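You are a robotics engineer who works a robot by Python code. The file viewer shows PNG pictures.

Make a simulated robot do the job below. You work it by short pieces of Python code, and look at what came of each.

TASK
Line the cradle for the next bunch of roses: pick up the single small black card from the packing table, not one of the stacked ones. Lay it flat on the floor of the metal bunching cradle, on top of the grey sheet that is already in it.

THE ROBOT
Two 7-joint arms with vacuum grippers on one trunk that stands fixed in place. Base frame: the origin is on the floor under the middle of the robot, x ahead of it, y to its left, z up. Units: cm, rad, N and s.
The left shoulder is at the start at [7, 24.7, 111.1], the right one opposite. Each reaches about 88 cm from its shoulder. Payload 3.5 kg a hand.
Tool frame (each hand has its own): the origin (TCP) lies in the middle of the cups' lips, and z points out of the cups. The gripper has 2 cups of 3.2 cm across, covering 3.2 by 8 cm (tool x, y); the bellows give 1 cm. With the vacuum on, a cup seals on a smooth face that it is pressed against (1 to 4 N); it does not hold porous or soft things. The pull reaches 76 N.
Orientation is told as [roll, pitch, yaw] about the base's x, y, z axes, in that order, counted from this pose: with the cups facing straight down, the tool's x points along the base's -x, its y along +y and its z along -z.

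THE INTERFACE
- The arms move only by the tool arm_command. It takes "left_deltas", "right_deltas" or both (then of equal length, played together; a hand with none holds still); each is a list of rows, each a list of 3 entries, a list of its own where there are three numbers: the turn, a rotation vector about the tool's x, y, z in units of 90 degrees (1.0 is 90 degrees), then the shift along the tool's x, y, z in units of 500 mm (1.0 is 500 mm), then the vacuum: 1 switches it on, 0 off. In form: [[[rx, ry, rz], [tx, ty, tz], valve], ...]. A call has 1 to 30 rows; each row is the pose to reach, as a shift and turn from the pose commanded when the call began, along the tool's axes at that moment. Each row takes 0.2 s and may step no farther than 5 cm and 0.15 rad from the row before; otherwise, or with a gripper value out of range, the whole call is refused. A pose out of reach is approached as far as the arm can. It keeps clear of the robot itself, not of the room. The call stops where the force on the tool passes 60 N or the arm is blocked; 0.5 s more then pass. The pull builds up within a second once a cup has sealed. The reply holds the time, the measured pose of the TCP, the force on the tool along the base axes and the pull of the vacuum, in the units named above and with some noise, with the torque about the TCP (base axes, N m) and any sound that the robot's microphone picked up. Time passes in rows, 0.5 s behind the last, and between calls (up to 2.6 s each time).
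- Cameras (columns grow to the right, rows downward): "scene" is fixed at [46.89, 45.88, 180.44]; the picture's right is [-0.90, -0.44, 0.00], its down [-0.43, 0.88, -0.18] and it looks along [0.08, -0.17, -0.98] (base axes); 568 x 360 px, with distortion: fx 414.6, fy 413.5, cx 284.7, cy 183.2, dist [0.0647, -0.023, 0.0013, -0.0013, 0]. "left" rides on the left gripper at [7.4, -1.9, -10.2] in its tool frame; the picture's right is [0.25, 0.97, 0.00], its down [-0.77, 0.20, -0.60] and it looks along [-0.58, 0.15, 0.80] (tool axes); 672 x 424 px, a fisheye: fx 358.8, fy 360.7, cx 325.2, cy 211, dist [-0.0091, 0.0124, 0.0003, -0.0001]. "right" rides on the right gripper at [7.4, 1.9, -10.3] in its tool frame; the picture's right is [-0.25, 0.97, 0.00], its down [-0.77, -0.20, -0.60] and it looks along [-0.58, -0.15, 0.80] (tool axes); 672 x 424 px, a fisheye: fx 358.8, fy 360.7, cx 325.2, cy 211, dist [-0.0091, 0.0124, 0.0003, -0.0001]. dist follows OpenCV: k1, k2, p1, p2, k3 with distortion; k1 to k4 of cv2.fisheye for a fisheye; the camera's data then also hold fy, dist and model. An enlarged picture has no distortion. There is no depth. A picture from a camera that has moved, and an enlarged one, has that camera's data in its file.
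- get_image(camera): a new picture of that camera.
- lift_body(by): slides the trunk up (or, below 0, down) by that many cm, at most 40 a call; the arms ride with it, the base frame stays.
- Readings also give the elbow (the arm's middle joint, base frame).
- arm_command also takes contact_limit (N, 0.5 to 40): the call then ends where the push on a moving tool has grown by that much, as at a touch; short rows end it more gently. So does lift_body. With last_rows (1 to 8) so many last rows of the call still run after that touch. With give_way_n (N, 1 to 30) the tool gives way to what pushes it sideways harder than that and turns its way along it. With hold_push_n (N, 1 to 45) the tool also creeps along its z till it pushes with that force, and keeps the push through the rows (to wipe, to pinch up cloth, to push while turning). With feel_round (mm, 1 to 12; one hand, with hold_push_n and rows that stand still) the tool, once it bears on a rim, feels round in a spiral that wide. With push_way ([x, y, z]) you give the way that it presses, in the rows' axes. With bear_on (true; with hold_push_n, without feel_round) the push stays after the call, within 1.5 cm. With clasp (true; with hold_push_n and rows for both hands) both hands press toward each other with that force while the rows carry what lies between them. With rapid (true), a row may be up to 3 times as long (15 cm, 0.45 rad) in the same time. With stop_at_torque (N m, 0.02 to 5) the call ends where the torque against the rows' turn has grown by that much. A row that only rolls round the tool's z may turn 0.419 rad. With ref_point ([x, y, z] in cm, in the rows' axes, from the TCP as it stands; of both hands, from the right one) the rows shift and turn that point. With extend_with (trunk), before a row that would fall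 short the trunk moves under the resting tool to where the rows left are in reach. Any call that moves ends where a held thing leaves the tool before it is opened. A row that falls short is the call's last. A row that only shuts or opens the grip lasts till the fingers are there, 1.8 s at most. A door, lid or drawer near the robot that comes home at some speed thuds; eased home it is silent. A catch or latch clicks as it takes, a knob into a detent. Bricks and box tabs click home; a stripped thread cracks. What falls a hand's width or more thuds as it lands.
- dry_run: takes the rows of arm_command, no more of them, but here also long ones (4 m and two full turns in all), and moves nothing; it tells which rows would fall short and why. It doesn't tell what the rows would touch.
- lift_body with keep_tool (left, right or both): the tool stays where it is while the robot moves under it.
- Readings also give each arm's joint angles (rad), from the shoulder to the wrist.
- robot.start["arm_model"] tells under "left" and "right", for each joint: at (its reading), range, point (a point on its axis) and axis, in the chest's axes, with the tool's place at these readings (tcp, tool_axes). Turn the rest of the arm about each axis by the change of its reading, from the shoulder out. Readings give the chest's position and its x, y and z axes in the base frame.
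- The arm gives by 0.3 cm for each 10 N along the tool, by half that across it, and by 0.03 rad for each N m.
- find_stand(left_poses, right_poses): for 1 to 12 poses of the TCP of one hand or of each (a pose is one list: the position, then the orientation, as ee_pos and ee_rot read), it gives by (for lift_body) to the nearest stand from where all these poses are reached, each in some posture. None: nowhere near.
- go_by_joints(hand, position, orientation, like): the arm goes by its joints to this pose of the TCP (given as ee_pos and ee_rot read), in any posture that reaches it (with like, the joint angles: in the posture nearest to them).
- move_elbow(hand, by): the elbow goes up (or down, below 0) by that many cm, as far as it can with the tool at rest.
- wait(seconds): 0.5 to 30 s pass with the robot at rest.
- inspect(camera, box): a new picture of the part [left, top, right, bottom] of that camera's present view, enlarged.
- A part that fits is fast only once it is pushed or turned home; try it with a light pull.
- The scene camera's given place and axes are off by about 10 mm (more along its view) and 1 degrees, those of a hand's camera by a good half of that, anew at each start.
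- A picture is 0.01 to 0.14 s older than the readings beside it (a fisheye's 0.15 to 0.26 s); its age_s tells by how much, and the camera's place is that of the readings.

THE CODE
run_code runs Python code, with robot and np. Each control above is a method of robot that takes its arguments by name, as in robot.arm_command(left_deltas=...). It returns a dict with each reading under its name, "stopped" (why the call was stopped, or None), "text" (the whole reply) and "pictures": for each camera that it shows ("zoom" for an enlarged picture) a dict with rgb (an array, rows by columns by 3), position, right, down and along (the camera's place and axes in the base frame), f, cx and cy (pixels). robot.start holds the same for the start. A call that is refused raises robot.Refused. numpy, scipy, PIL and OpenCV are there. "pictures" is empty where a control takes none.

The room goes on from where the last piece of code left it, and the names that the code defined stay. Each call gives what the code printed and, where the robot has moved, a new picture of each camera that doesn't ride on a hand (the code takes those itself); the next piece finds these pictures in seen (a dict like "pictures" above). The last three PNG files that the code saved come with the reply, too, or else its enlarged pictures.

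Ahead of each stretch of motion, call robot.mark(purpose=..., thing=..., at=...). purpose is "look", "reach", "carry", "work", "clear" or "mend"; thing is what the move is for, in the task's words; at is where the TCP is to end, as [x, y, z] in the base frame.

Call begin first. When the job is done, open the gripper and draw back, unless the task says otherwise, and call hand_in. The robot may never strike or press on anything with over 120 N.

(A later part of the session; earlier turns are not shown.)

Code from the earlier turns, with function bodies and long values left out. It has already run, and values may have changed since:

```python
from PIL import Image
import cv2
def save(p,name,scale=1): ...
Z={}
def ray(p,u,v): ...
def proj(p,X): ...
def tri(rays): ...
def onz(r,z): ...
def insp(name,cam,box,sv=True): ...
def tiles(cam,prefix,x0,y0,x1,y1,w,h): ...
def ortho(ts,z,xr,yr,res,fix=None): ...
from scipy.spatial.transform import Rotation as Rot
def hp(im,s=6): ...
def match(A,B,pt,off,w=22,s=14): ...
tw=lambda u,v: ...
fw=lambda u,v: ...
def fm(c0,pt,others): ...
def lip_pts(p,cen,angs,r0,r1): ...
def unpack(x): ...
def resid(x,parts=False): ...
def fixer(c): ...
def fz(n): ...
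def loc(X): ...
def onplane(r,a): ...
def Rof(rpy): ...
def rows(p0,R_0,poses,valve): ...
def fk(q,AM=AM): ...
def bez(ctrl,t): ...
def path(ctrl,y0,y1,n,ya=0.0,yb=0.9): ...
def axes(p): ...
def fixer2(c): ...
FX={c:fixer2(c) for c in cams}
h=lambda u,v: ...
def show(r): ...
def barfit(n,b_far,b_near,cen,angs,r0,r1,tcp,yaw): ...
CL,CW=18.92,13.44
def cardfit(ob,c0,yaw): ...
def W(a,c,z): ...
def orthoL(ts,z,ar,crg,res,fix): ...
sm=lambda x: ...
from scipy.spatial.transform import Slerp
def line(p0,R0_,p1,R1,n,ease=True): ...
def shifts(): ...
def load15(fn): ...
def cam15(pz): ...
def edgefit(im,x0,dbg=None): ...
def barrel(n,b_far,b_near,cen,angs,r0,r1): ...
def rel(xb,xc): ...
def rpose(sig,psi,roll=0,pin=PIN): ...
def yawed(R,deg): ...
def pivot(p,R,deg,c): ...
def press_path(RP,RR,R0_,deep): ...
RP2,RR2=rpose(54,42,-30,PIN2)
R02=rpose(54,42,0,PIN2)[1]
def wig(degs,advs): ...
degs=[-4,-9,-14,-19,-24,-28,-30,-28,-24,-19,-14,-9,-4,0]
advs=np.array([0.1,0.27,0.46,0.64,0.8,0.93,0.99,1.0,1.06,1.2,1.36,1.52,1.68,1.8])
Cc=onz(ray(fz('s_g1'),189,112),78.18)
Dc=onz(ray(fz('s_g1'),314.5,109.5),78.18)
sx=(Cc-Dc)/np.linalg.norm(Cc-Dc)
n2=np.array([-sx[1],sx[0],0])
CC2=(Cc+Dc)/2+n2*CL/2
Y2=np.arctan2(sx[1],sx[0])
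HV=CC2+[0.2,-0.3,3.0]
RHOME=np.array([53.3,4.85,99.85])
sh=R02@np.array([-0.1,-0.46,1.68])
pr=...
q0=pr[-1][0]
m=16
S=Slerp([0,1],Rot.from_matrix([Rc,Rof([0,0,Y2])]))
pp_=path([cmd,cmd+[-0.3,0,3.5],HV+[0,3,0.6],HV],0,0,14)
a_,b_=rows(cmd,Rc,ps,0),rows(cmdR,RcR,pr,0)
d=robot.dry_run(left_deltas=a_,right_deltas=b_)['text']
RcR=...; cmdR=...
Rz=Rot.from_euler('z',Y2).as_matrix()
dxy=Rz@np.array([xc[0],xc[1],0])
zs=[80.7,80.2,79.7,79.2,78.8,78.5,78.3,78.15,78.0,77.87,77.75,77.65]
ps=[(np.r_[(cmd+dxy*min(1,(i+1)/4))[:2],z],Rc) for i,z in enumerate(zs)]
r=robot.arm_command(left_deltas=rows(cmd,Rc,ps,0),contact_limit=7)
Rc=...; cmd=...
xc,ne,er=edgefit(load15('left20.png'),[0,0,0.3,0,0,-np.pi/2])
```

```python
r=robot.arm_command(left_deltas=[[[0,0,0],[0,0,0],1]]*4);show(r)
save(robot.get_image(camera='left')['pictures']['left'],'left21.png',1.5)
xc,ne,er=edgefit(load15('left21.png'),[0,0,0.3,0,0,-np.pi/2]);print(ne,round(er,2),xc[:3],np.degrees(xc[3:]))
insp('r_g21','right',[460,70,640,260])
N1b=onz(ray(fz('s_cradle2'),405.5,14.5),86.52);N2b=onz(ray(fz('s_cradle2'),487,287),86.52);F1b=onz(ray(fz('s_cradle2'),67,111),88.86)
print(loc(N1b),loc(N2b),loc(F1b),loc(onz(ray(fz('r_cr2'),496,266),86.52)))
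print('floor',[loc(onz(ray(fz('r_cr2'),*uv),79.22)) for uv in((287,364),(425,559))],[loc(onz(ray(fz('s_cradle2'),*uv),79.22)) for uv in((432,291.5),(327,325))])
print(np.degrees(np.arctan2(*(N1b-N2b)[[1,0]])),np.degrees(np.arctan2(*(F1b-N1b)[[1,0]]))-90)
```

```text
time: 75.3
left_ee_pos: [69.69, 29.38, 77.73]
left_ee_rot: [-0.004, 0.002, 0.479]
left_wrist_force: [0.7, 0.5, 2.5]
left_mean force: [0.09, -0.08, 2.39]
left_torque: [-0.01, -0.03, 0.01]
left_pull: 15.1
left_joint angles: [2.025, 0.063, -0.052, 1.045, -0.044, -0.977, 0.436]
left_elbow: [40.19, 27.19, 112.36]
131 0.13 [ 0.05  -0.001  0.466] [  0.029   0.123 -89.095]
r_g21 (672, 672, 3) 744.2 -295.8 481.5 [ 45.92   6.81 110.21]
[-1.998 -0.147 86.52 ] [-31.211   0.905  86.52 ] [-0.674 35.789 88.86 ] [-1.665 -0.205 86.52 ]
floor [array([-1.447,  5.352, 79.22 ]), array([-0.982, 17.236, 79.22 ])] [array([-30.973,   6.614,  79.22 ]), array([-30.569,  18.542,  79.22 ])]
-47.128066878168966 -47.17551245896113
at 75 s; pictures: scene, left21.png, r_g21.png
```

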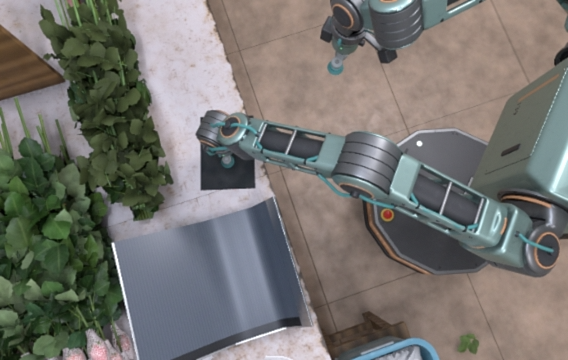

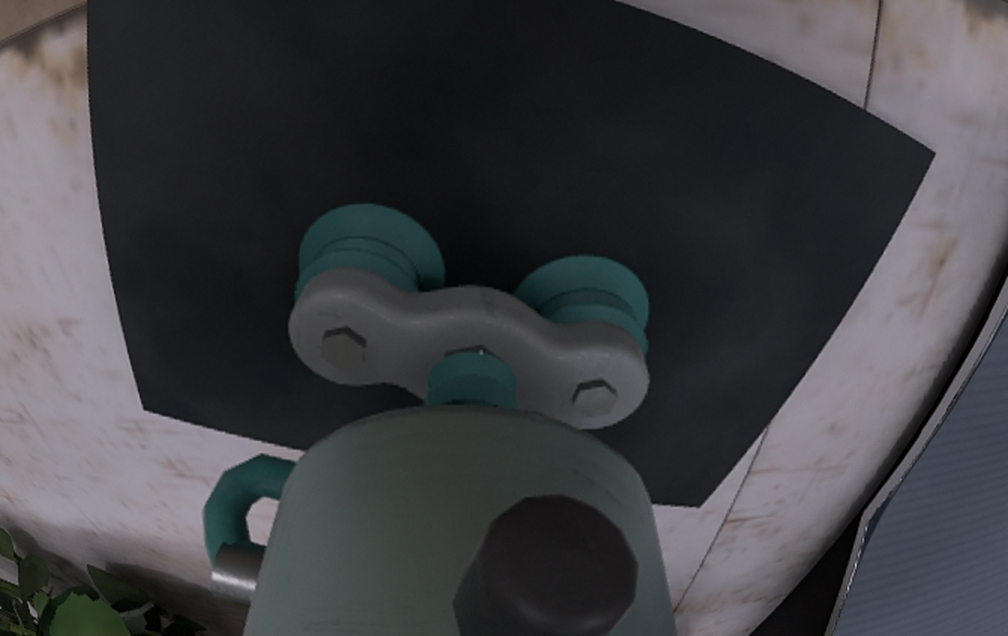

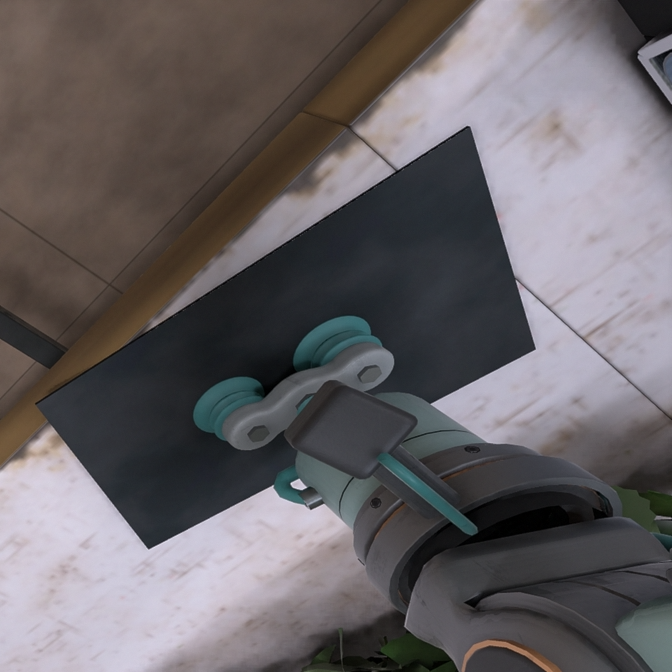

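```python
th2=np.radians(-47.15); ax2=np.array([np.cos(th2),np.sin(th2),0]); cr2=np.array([-ax2[1],ax2[0],0]); O2=W(-1.92,-0.13,0)
def W2(a,c,z): return O2+a*ax2+c*cr2+[0,0,z]
def loc2(X): return np.array([(X-O2)@ax2,(X-O2)@cr2,X[2]])
YP=th2+np.pi/2-np.radians(0.9)+0.002; H2=W2(-14.2,12.05,81.8)
ps=path([cmd,cmd+[0,0,15],H2+[0,0,11]+3*ax2,H2],Y2,YP,20,ya=0.1,yb=0.75)
for p,R in ps:
    K=np.array([loc2(p+R@[sx_*CW/2,t*CL/2,0]) for sx_ in(-1,1) for t in np.linspace(-1,1,9)])
    gap=[np.hypot(max(k[0],0),max(0,k[2]-np.interp(k[1],[0,5.74,17.67,35.9],[86.5,79.25,79.25,88.9]))) for k in K]
    print(loc2(p),round(min(gap),1),K[:,1].max().round(1))
rw=rows(cmd,Rc,ps,1)
d=robot.dry_run(left_deltas=rw)['text'];print(d)
if d.startswith('every row'):
    robot.mark(purpose='carry',thing='single small black card',at=[float(a) for a in W2(-14.2,12.05,79.8)])
    r=robot.arm_command(left_deltas=rw);show(r);print(loc2(np.array(r['left_ee_pos'])))
    if not r['stopped']: cmd,Rc=ps[-1]
    insp('s_p1','scene',[95,190,335,360])
    insp('r_p1','right',[590,0,672,140])
    save(robot.get_image(camera='left')['pictures']['left'],'left22.png',1.5)
    xc,ne,er=edgefit(load15('left22.png'),[0,0,0.3,0,0,-np.pi/2]);print(ne,round(er,2),xc[:3],np.degrees(xc[3:]))
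```

```text
[15.275  7.625 77.892] 4.4 16.6
[15.24   7.631 78.61 ] 4.3 16.6
[15.087  7.656 79.777] 4.2 16.6
[14.675  7.725 81.329] 3.8 16.7
[13.83   7.865 83.133] 3.3 16.7
[12.42   8.098 84.982] 3.5 16.8
[10.428  8.425 86.653] 4.8 16.9
[ 7.955  8.828 87.99 ] 5.7 17.1
[ 5.149  9.281 88.921] 6.4 17.3
[ 2.162  9.758 89.431] 7.0 17.5
[-0.867 10.235 89.529] 7.3 17.7
[-3.81  10.689 89.235] 7.5 17.9
[-6.545 11.099 88.578] 7.4 18.0
[-8.956 11.447 87.604] 6.9 18.3
[-10.933  11.717  86.385] 6.0 18.6
[-12.402  11.899  85.045] 4.9 18.7
[-13.358  11.999  83.758] 3.8 18.8
[-13.89   12.04   82.708] 2.8 18.9
[-14.133  12.049  82.032] 2.1 18.9
[-14.2   12.05  81.8 ] 1.9 18.9
every row is in reach
time: 79.6
left_ee_pos: [53.04, 54.07, 81.64]
left_ee_rot: [-0.002, -0.001, 0.735]
left_wrist_force: [0.0, 0.4, 0.4]
left_torque: [0.0, -0.01, 0.01]
left_pull: 14.9
left_joint angles: [2.375, 0.375, -0.468, 1.513, -0.113, -0.791, 0.229]
left_elbow: [31.5, 39.02, 121.9]
[-14.259  12.217  81.64 ]
s_p1 (357, 568, 3) 880.1 429.0 -14.1 [ 46.89  45.88 180.44]
r_p1 (672, 672, 3) 354.1 -87.6 759.3 [ 45.93   6.98 110.22]
51 0.12 [0.037 0.013 0.392] [  0.028   0.045 -89.154]
at 80 s; pictures: scene, s_p1.png, r_p1.png, left22.png
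```

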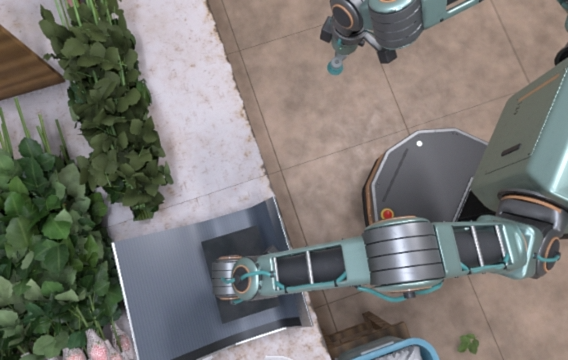

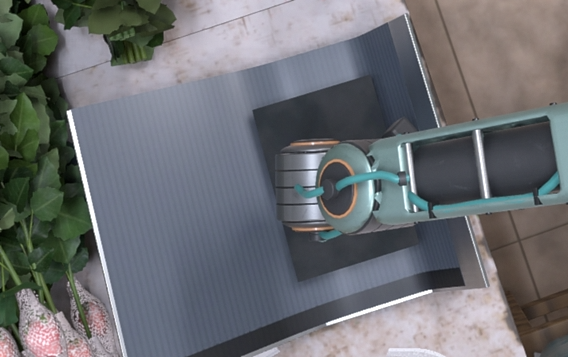

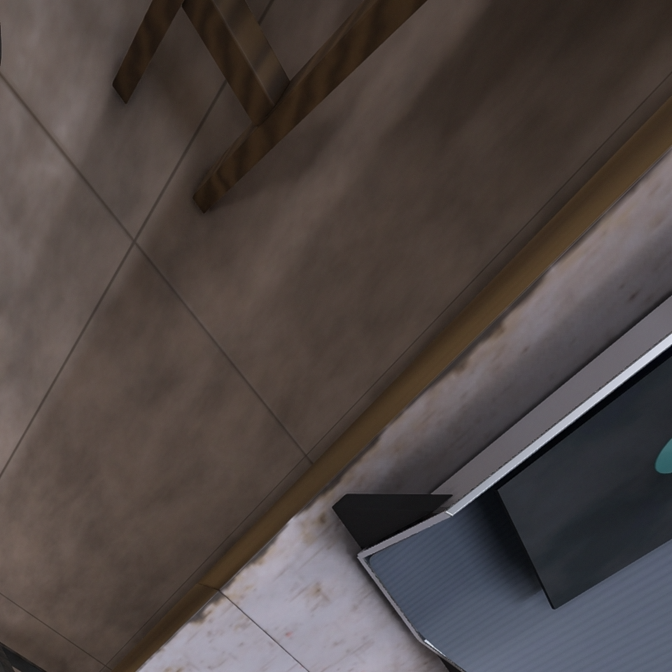

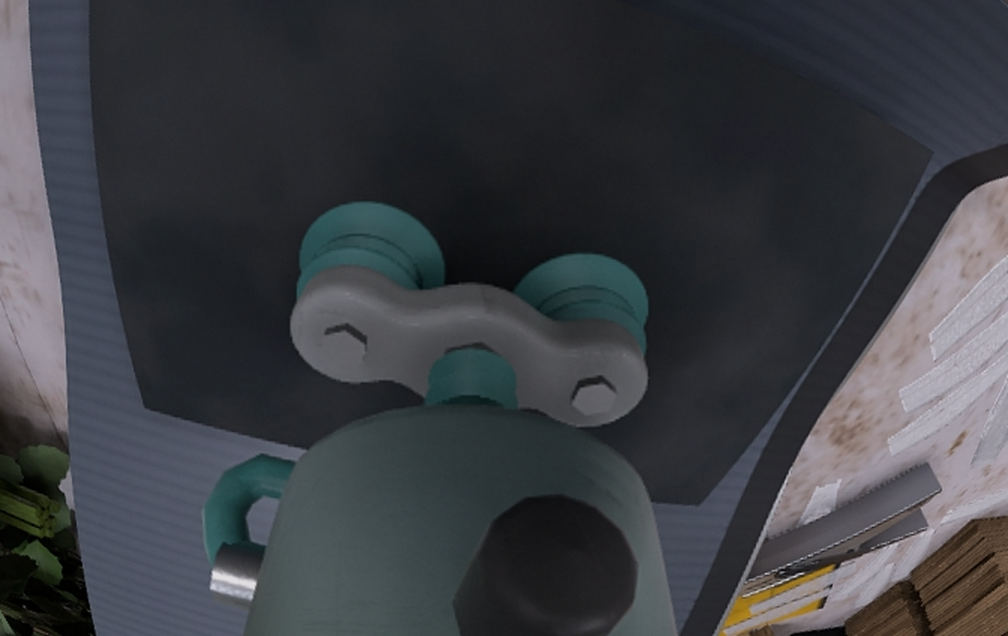

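```python
K=np.array([loc2(onz(ray(fz('s_p1'),*uv),82.03)) for uv in((253,109.5),(370.5,76),(299,281),(419,243))]);print(K,K.mean(0))
dc=float(np.clip(12.08-0.5*(K[:,1].mean()+12.22),-0.4,0.4));print(dc)
cur=np.array(r['left_ee_pos'])
zs=[81.3,80.9,80.55,80.3,80.15,80.0,79.88,79.76,79.64,79.52,79.4,79.28,79.16]
ps=[(np.r_[(cur+(dc*cr2+0.3*ax2)*min(1,(i+1)/3))[:2],z],Rc) for i,z in enumerate(zs)]
robot.mark(purpose='carry',thing='single small black card',at=[float(ps[-1][0][0]),float(ps[-1][0][1]),79.6])
r=robot.arm_command(left_deltas=rows(cur,Rc,ps,1),contact_limit=2.5);show(r);print(loc2(np.array(r['left_ee_pos'])))
insp('s_p2','scene',[95,190,335,360])
insp('r_p2','right',[620,40,672,140])
save(robot.get_image(camera='left')['pictures']['left'],'left23.png',1.5)
```

```text
[[ -4.773  18.915  82.03 ]
 [ -4.946   5.526  82.03 ]
 [-23.696  18.849  82.03 ]
 [-23.645   5.493  82.03 ]] [-14.265  12.196  82.03 ]
-0.12792201528942648
time: 82.5
left_ee_pos: [53.08, 53.7, 79.65]
left_ee_rot: [-0.002, -0.001, 0.735]
left_wrist_force: [-0.1, 0.6, 0.7]
left_torque: [-0.02, 0.02, -0.06]
left_pull: 14.3
left_joint angles: [2.339, 0.382, -0.45, 1.517, -0.112, -0.754, 0.234]
left_elbow: [32.3, 39.02, 120.86]
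stopped in row 12 (left hand): the force on the tool changed by as much as was asked; the commanded pose now lies on the row's line, as far along as the tool got
[-13.96   11.995  79.65 ]
s_p2 (357, 568, 3) 880.1 429.0 -14.1 [ 46.89  45.88 180.44]
r_p2 (672, 672, 3) 1233.9 -1351.8 994.3 [ 45.93   6.98 110.22]
at 82 s; pictures: scene, s_p2.png, r_p2.png, left23.png
```

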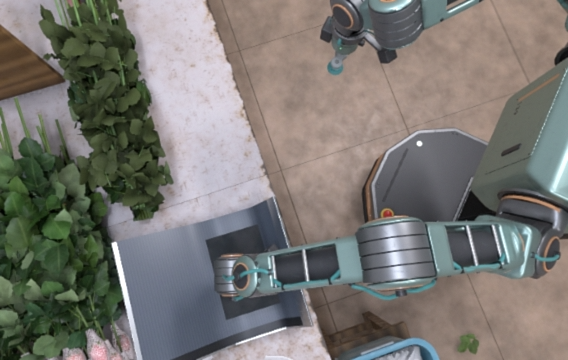

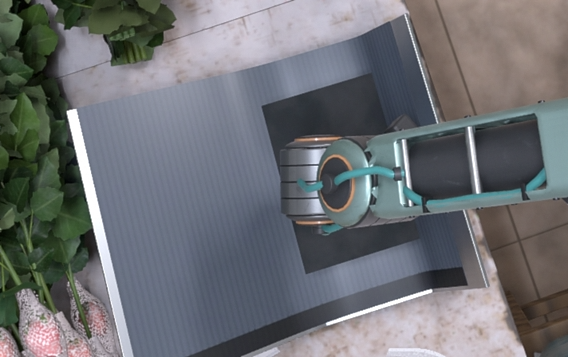

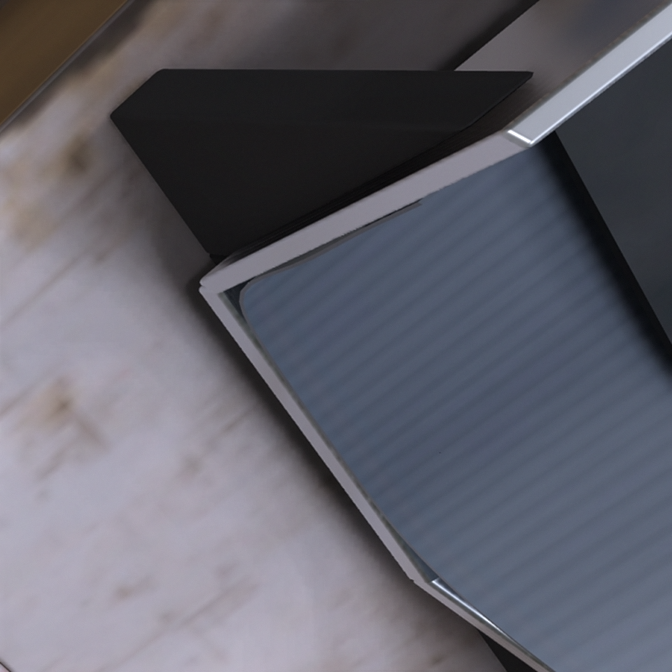

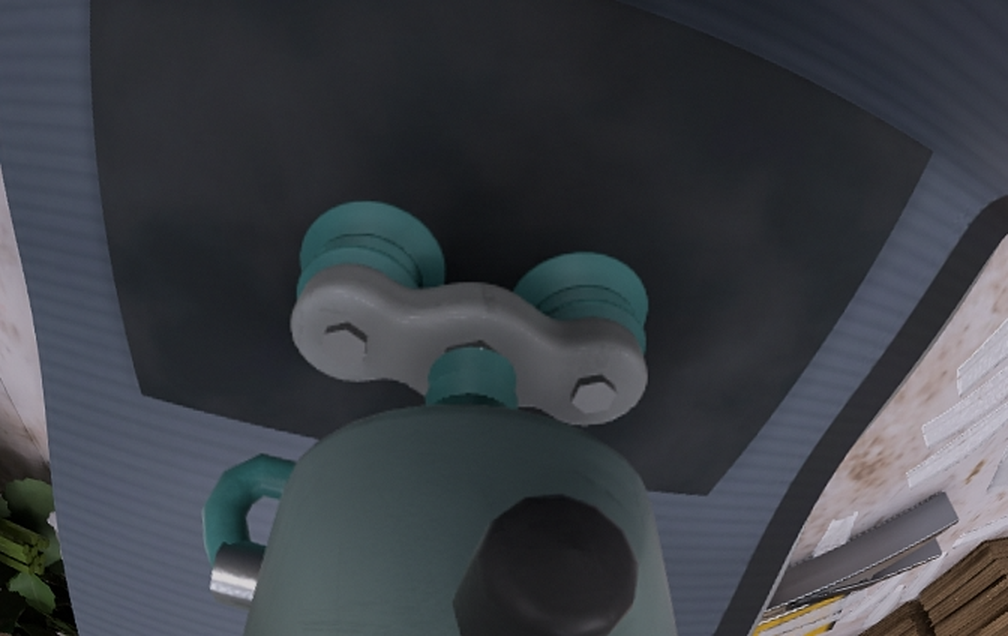

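```python
def onpl2(r_,a):
    o,d=r_; return loc2(o+d*(a-(o-O2)@ax2)/(d@ax2))
print('sheet near top',onpl2(ray(fz('r_cr2'),412,311),0),onpl2(ray(fz('r_p2'),422,203),0))
print('card',np.array([loc2(onz(ray(fz('s_p2'),*uv),80.04)) for uv in((261.5,106),(370,73),(306,274),(418,239))]))
insp('l_e1','left',[0,190,150,340])
insp('l_e2','left',[410,250,600,424])
insp('s_e3','scene',[180,200,280,263])
```

```text
sheet near top [-0.     2.486 83.59 ] [-0.     1.917 84.299]
card [[ -4.501  18.236  80.04 ]
 [ -4.438   5.547  80.04 ]
 [-23.427  18.26   80.04 ]
 [-23.421   5.537  80.04 ]]
l_e1 (672, 672, 3) 809.5 1103.0 151.5 [48.82 47.36 89.85]
l_e2 (672, 672, 3) 746.1 -180.5 -34.2 [48.82 47.36 89.85]
s_e3 (357, 568, 3) 2349.1 592.2 -94.8 [ 46.89  45.88 180.44]
at 82 s; pictures: l_e1.png, l_e2.png, s_e3.png
```

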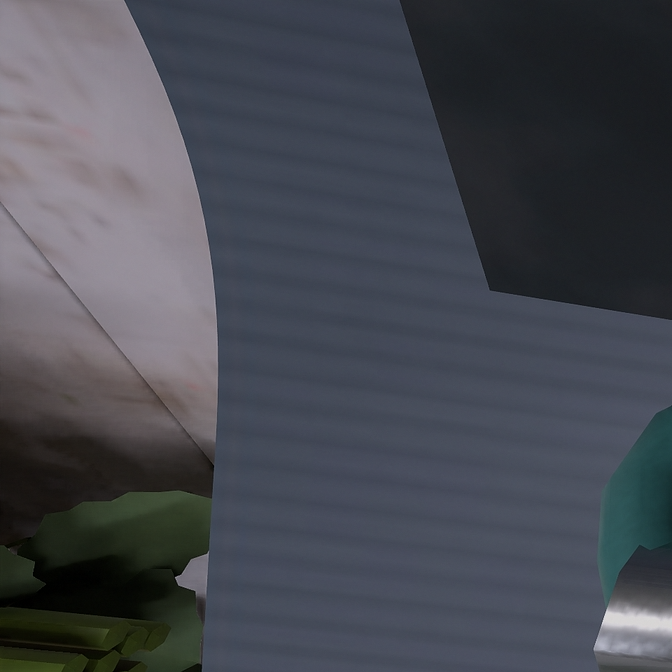

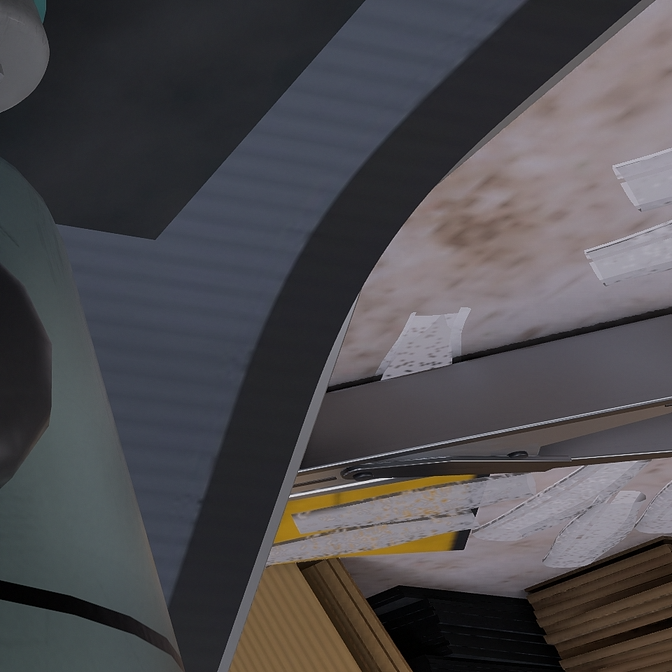

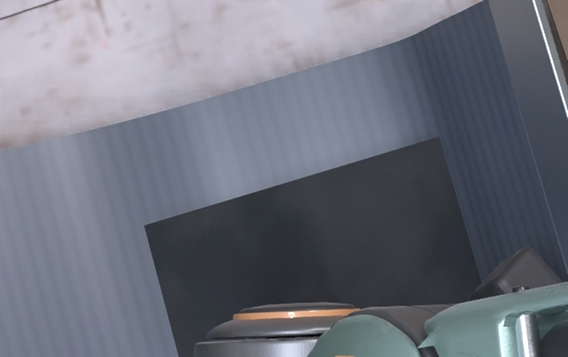

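```python
cur=np.array(r['left_ee_pos'])
ps=[(cur+[0,0,z],Rc) for z in(0,0.05,0.12,0.22,0.4,0.7,1.3,2.3,3.6,4.9,5.7,6.0)]
robot.mark(purpose='clear',thing='single small black card',at=[float(a) for a in ps[-1][0]])
r=robot.arm_command(left_deltas=rows(cur,Rc,ps,0));show(r);cmd=ps[-1][0]
insp('s_p3','scene',[95,190,335,360])
insp('r_p3','right',[620,40,672,140])
save(robot.get_image(camera='left')['pictures']['left'],'left24.png',1.5)
```

```text
time: 85.5
left_ee_pos: [53.04, 53.64, 85.68]
left_ee_rot: [-0.002, -0.001, 0.735]
left_wrist_force: [-0.2, -0.8, -0.3]
left_torque: [-0.01, 0.0, 0.0]
left_pull: 0.1
left_joint angles: [2.449, 0.347, -0.482, 1.51, -0.103, -0.867, 0.23]
left_elbow: [30.31, 38.32, 123.55]
s_p3 (357, 568, 3) 880.1 429.0 -14.1 [ 46.89  45.88 180.44]
r_p3 (672, 672, 3) 1233.9 -1351.8 994.3 [ 45.92   6.99 110.22]
at 85 s; pictures: scene, s_p3.png, r_p3.png, left24.png
```

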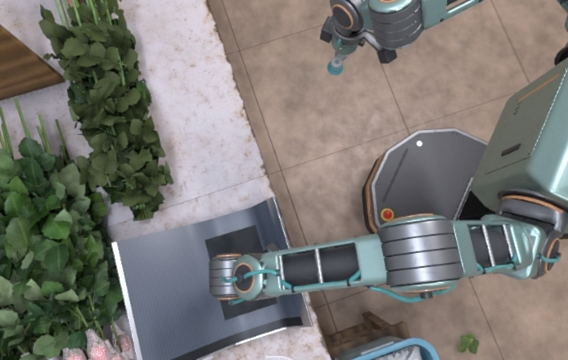

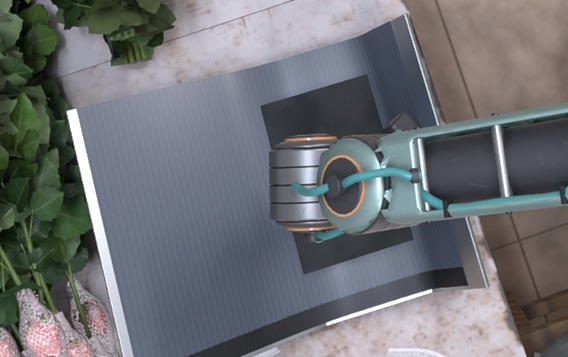

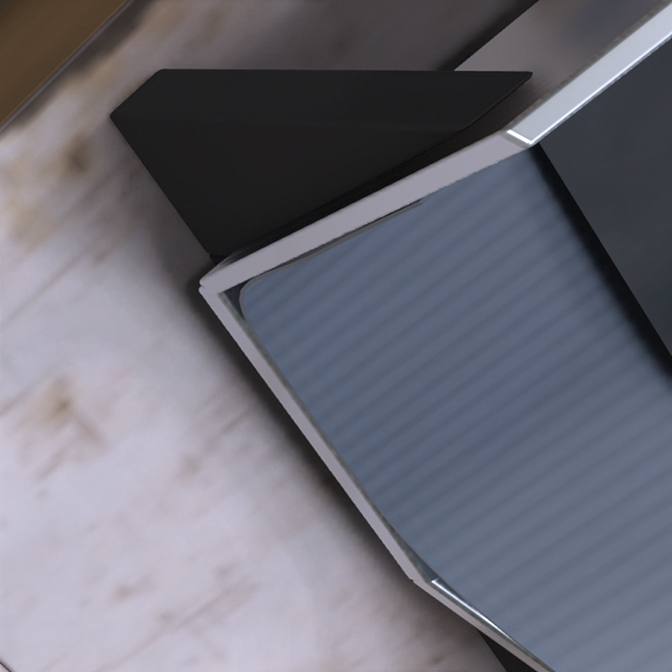

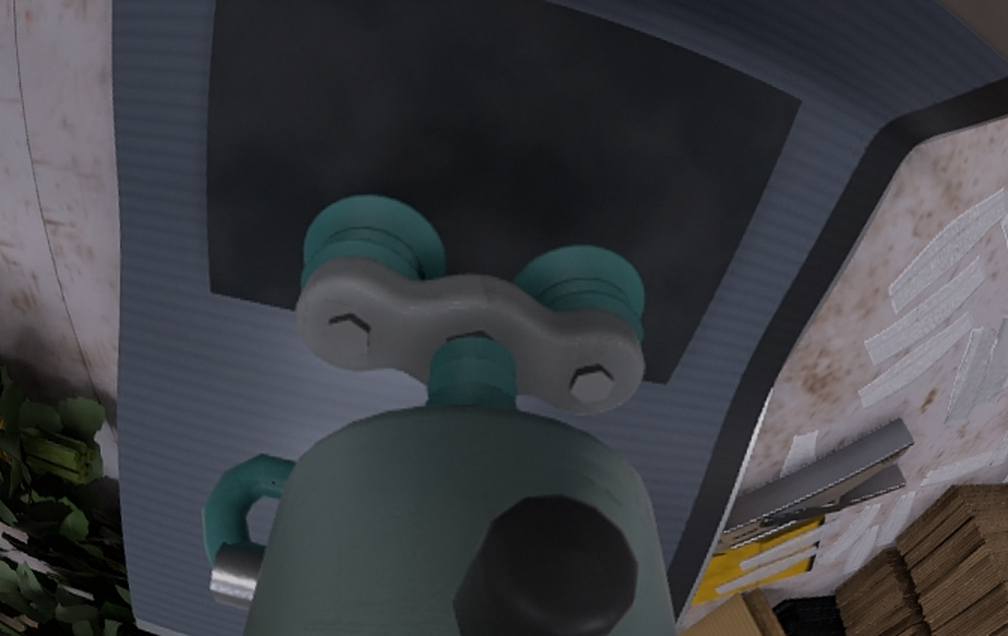

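```python
pl=FX['left'](robot.get_image(camera='left')['pictures']['left'])
for k,a,b in(('A',(801.5,101),(414,238.5)),('B',(666,385),(304,274)),('C',(209.5,292),(260.5,106))):
    X,e=tri([ray(pl,*h(*a)),ray(fz('s_p3'),*b)]);print(k,loc2(X),e)
insp('l_q1','left',[40,0,240,260])
insp('l_q2','left',[420,20,660,300])
insp('s_q3','scene',[180,200,280,263])
```

```text
A [-23.264   6.072  79.818] [0.12, 0.12]
B [-23.27   18.466  80.369] [0.08, 0.08]
C [-4.499 18.288 80.39 ] [0.0, 0.0]
l_q1 (672, 672, 3) 629.6 793.8 561.0 [48.86 47.36 95.86]
l_q2 (672, 672, 3) 515.6 -140.7 471.8 [48.86 47.36 95.86]
s_q3 (357, 568, 3) 2349.1 592.2 -94.8 [ 46.89  45.88 180.44]
at 85 s; pictures: l_q1.png, l_q2.png, s_q3.png
```

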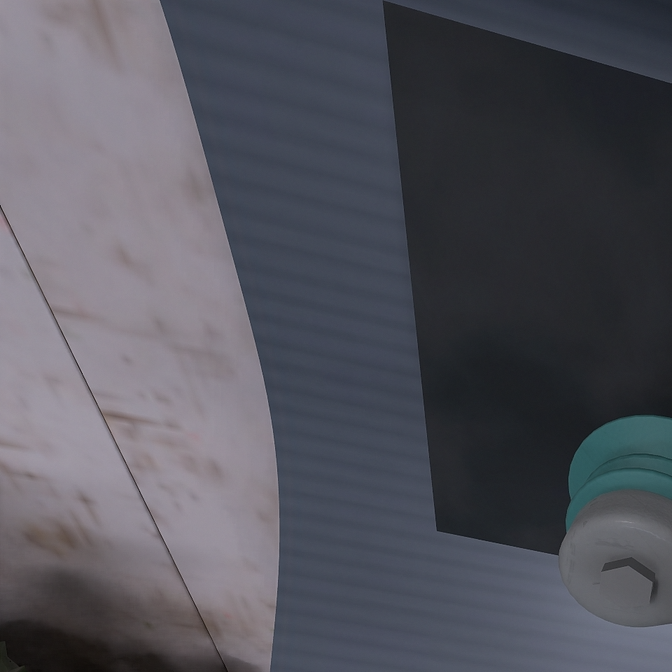

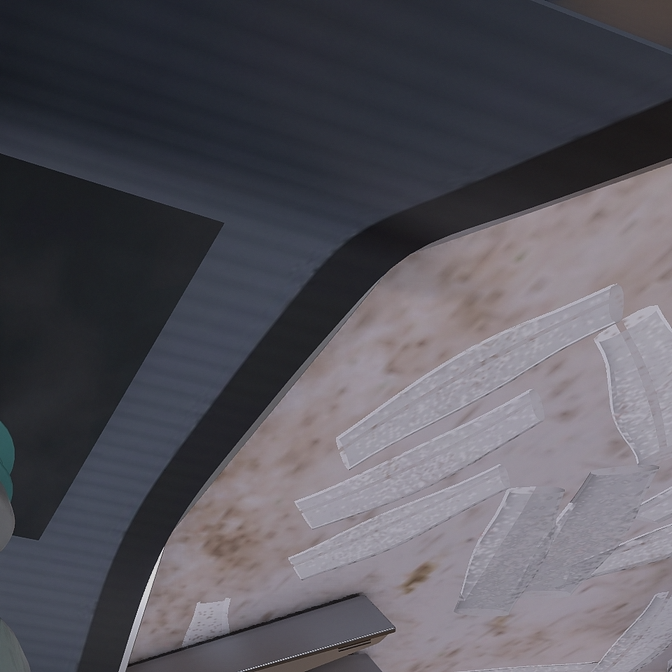

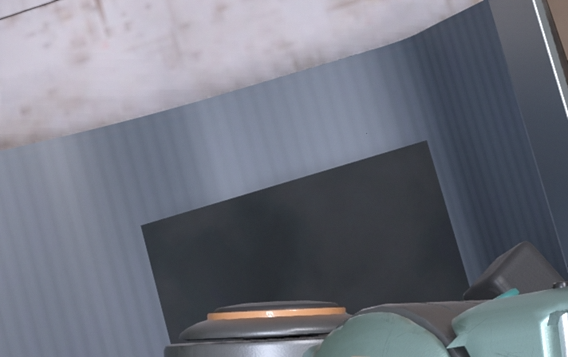

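```python
def warp_to(src,dst):
    s=dst['f']/src['f']; M=np.array([[s,0,dst['cx']-s*src['cx']],[0,s,dst['cy']-s*src['cy']]])
    return cv2.warpAffine(np.asarray(src['rgb']).astype(np.uint8),M,(672,672),flags=cv2.INTER_CUBIC)
Image.fromarray(np.hstack([warp_to(Z['r_cr2'],Z['r_p3'])[100:,150:],np.asarray(Z['r_p3']['rgb']).astype(np.uint8)[100:,150:]])).resize((1566,858),Image.LANCZOS).save('cmp1.png')
Image.fromarray(np.vstack([np.asarray(Z[n]['rgb']).astype(np.uint8)[0:150,50:450] for n in('s_cradle2','s_p1','s_p2','s_p3')])).resize((1000,1500),Image.LANCZOS).save('cmp2.png')
# sheet profile at the right end, from the left camera
p=fz('l_q1'); im=np.asarray(Z['l_q1']['rgb']).astype(float)
for v in range(4,672,40):
    u=np.where((im[v,100:330,0]-im[v,100:330,2])<-13)[0][0]+100-0.5; q=onpl2(ray(p,u,v),0.0); print(q[1:].round(2),round(q[2]-np.interp(q[1],[0,5.74,17.67,35.9],[86.5,79.22,79.22,88.86]),2))
```

```text
[ 7.15 79.47] 0.25
[ 7.78 79.41] 0.19
[ 8.45 79.39] 0.17
[ 9.16 79.39] 0.17
[ 9.92 79.38] 0.16
[10.73 79.38] 0.16
[11.59 79.41] 0.19
[12.52 79.41] 0.19
[13.52 79.41] 0.19
[14.58 79.44] 0.22
[15.69 79.55] 0.33
[16.85 79.73] 0.51
[18.03 80.  ] 0.59
[19.2  80.39] 0.36
[20.37 80.87] 0.22
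[21.55 81.4 ] 0.13
[22.69 82.01] 0.14
at 85 s; pictures: cmp1.png, cmp2.png
```

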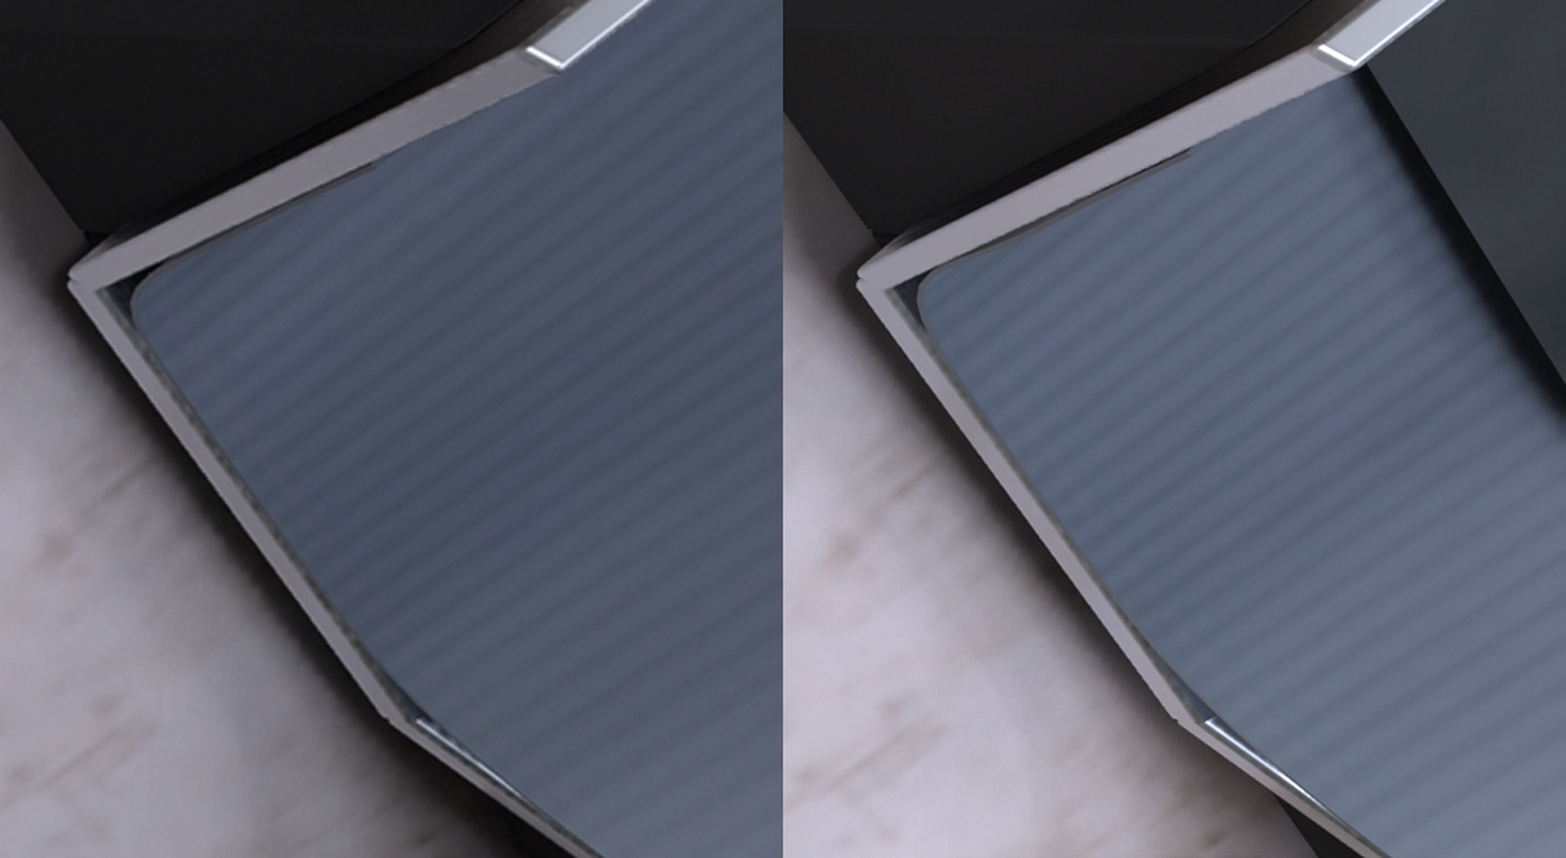

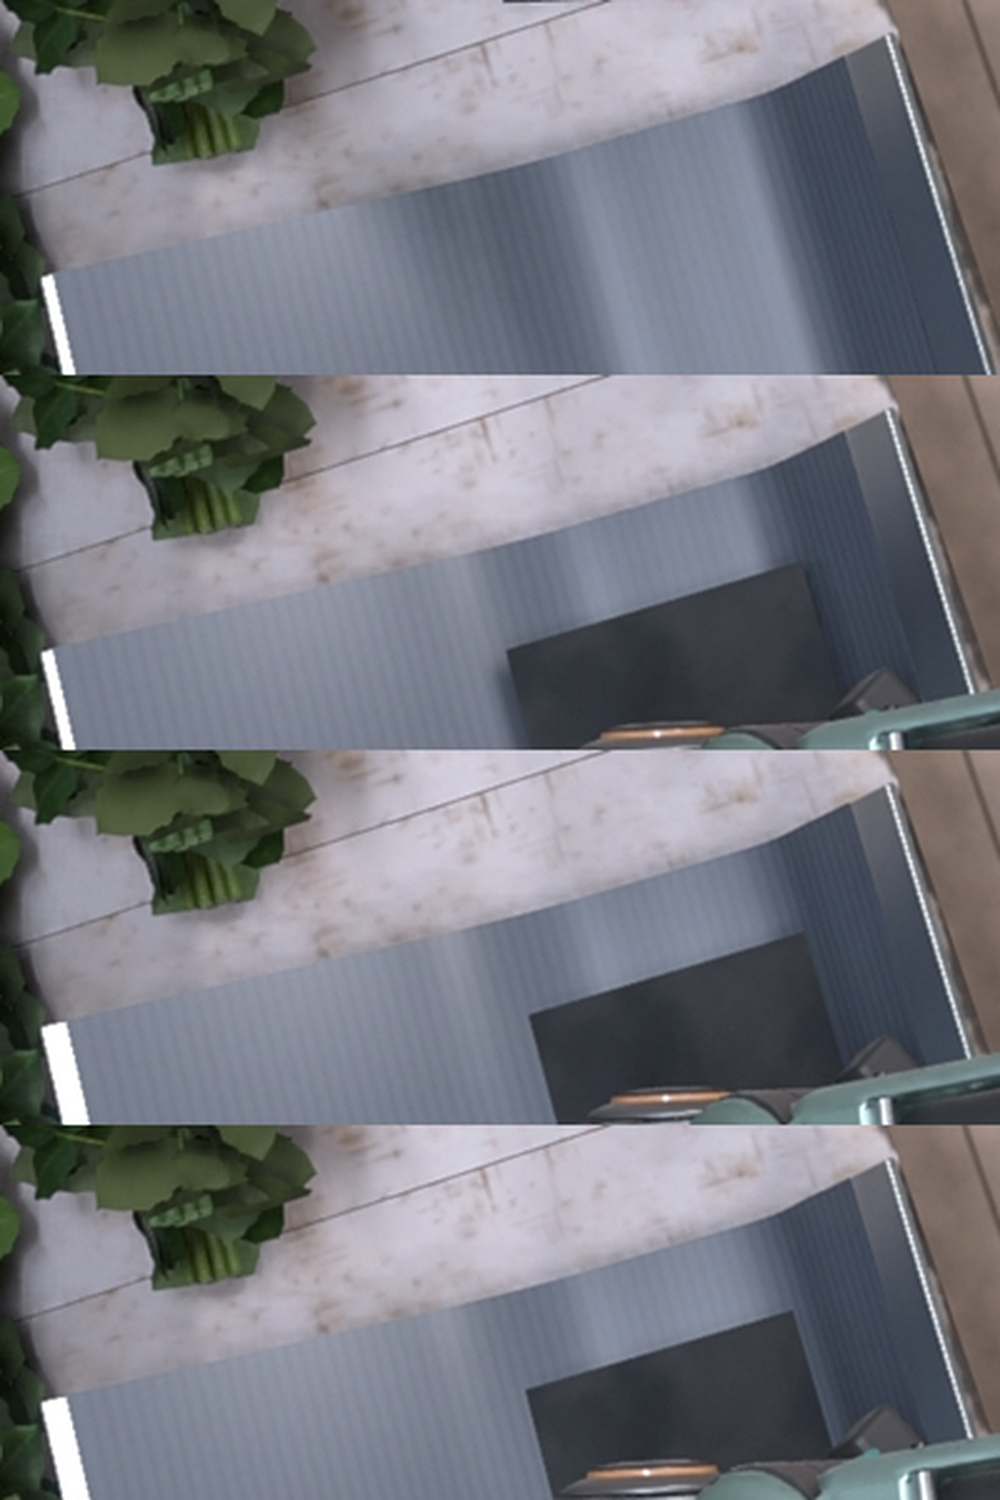

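```python
END=np.array([37.5,54.4,102.0])
ps=path([cmd,cmd+[-2,0,11],END],YP,YP,11)
rw=rows(cmd,Rc,ps,0); d=robot.dry_run(left_deltas=rw)['text'];print(d)
if d.startswith('every row'):
    robot.mark(purpose='clear',thing='single small black card',at=[float(a) for a in END])
    r=robot.arm_command(left_deltas=rw);print(r['text'])
    insp('s_end','scene',[95,190,335,360]); shifts()
    save(robot.get_image(camera='left')['pictures']['left'],'left25.png',1.5)
```

```text
every row is in reach
time: 88.1
left_ee_pos: [37.38, 54.41, 102.16]
left_ee_rot: [-0.002, -0.001, 0.735]
left_wrist_force: [0.1, 0.4, 0.1]
left_torque: [0.01, -0.02, -0.01]
left_pull: 0.1
left_joint angles: [2.943, 0.143, -0.808, 1.819, -0.103, -1.079, 0.009]
left_elbow: [16.05, 31.9, 133.98]
right_ee_pos: [53.23, 4.97, 99.81]
right_ee_rot: [-0.001, 0.003, 0.0]
right_wrist_force: [0.0, 0.7, -0.4]
right_torque: [-0.03, 0.02, 0.0]
right_pull: 0.2
right_joint angles: [2.396, -0.237, 0.972, 1.115, 1.243, -1.061, -0.291]
right_elbow: [31.34, -13.99, 123.82]
left joints allow a turn about the tool's z of: [3.491, -2.967]
trunk travel left (down, up): [-49.7, 34.3]
chest position: [0.09, 0.16, 100.16]
chest axes: [[1.0, 0.0, -0.0002], [0.0, 1.0, -0.0002], [0.0002, 0.0002, 1.0]]
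s_end (357, 568, 3) 880.1 429.0 -14.1 [ 46.89  45.88 180.44]
bunch [0.6  0.11]
bunch2 [ 0.44 -0.04]
cradle [-0.27 -0.18]
at 88 s; pictures: scene, s_end.png, left25.png
```

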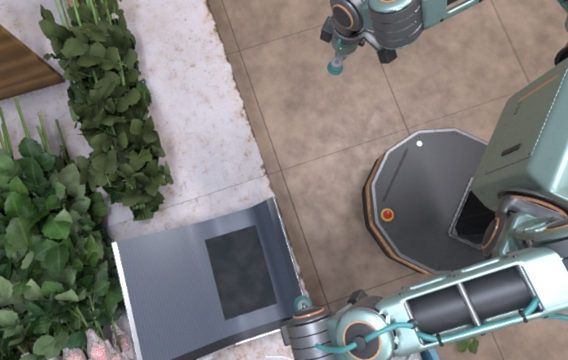

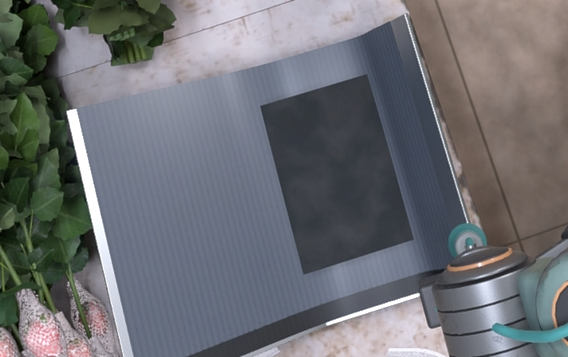

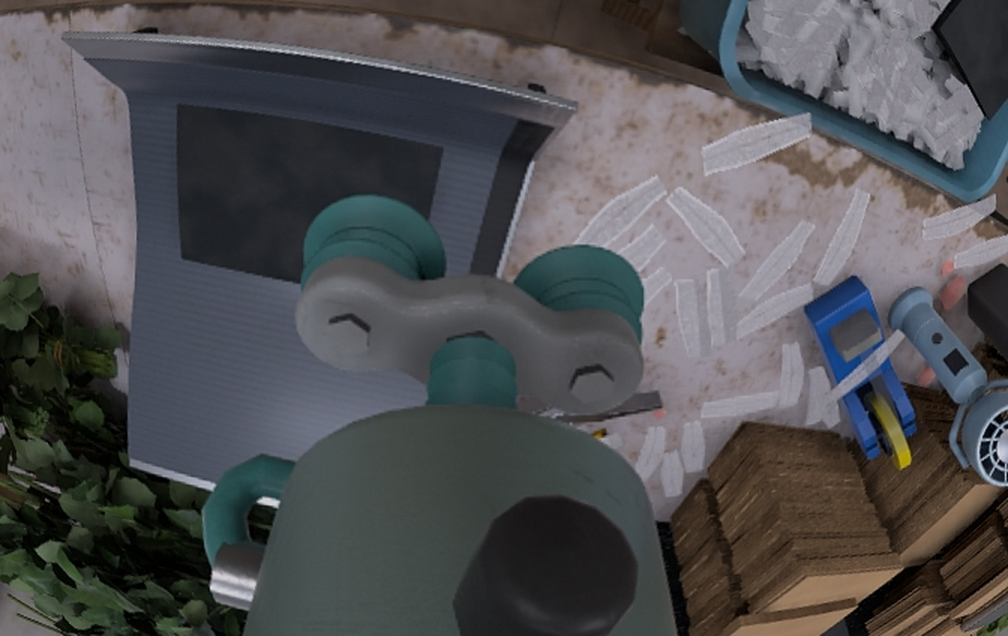

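Request:
hand_in()

```text
Handed in.
```

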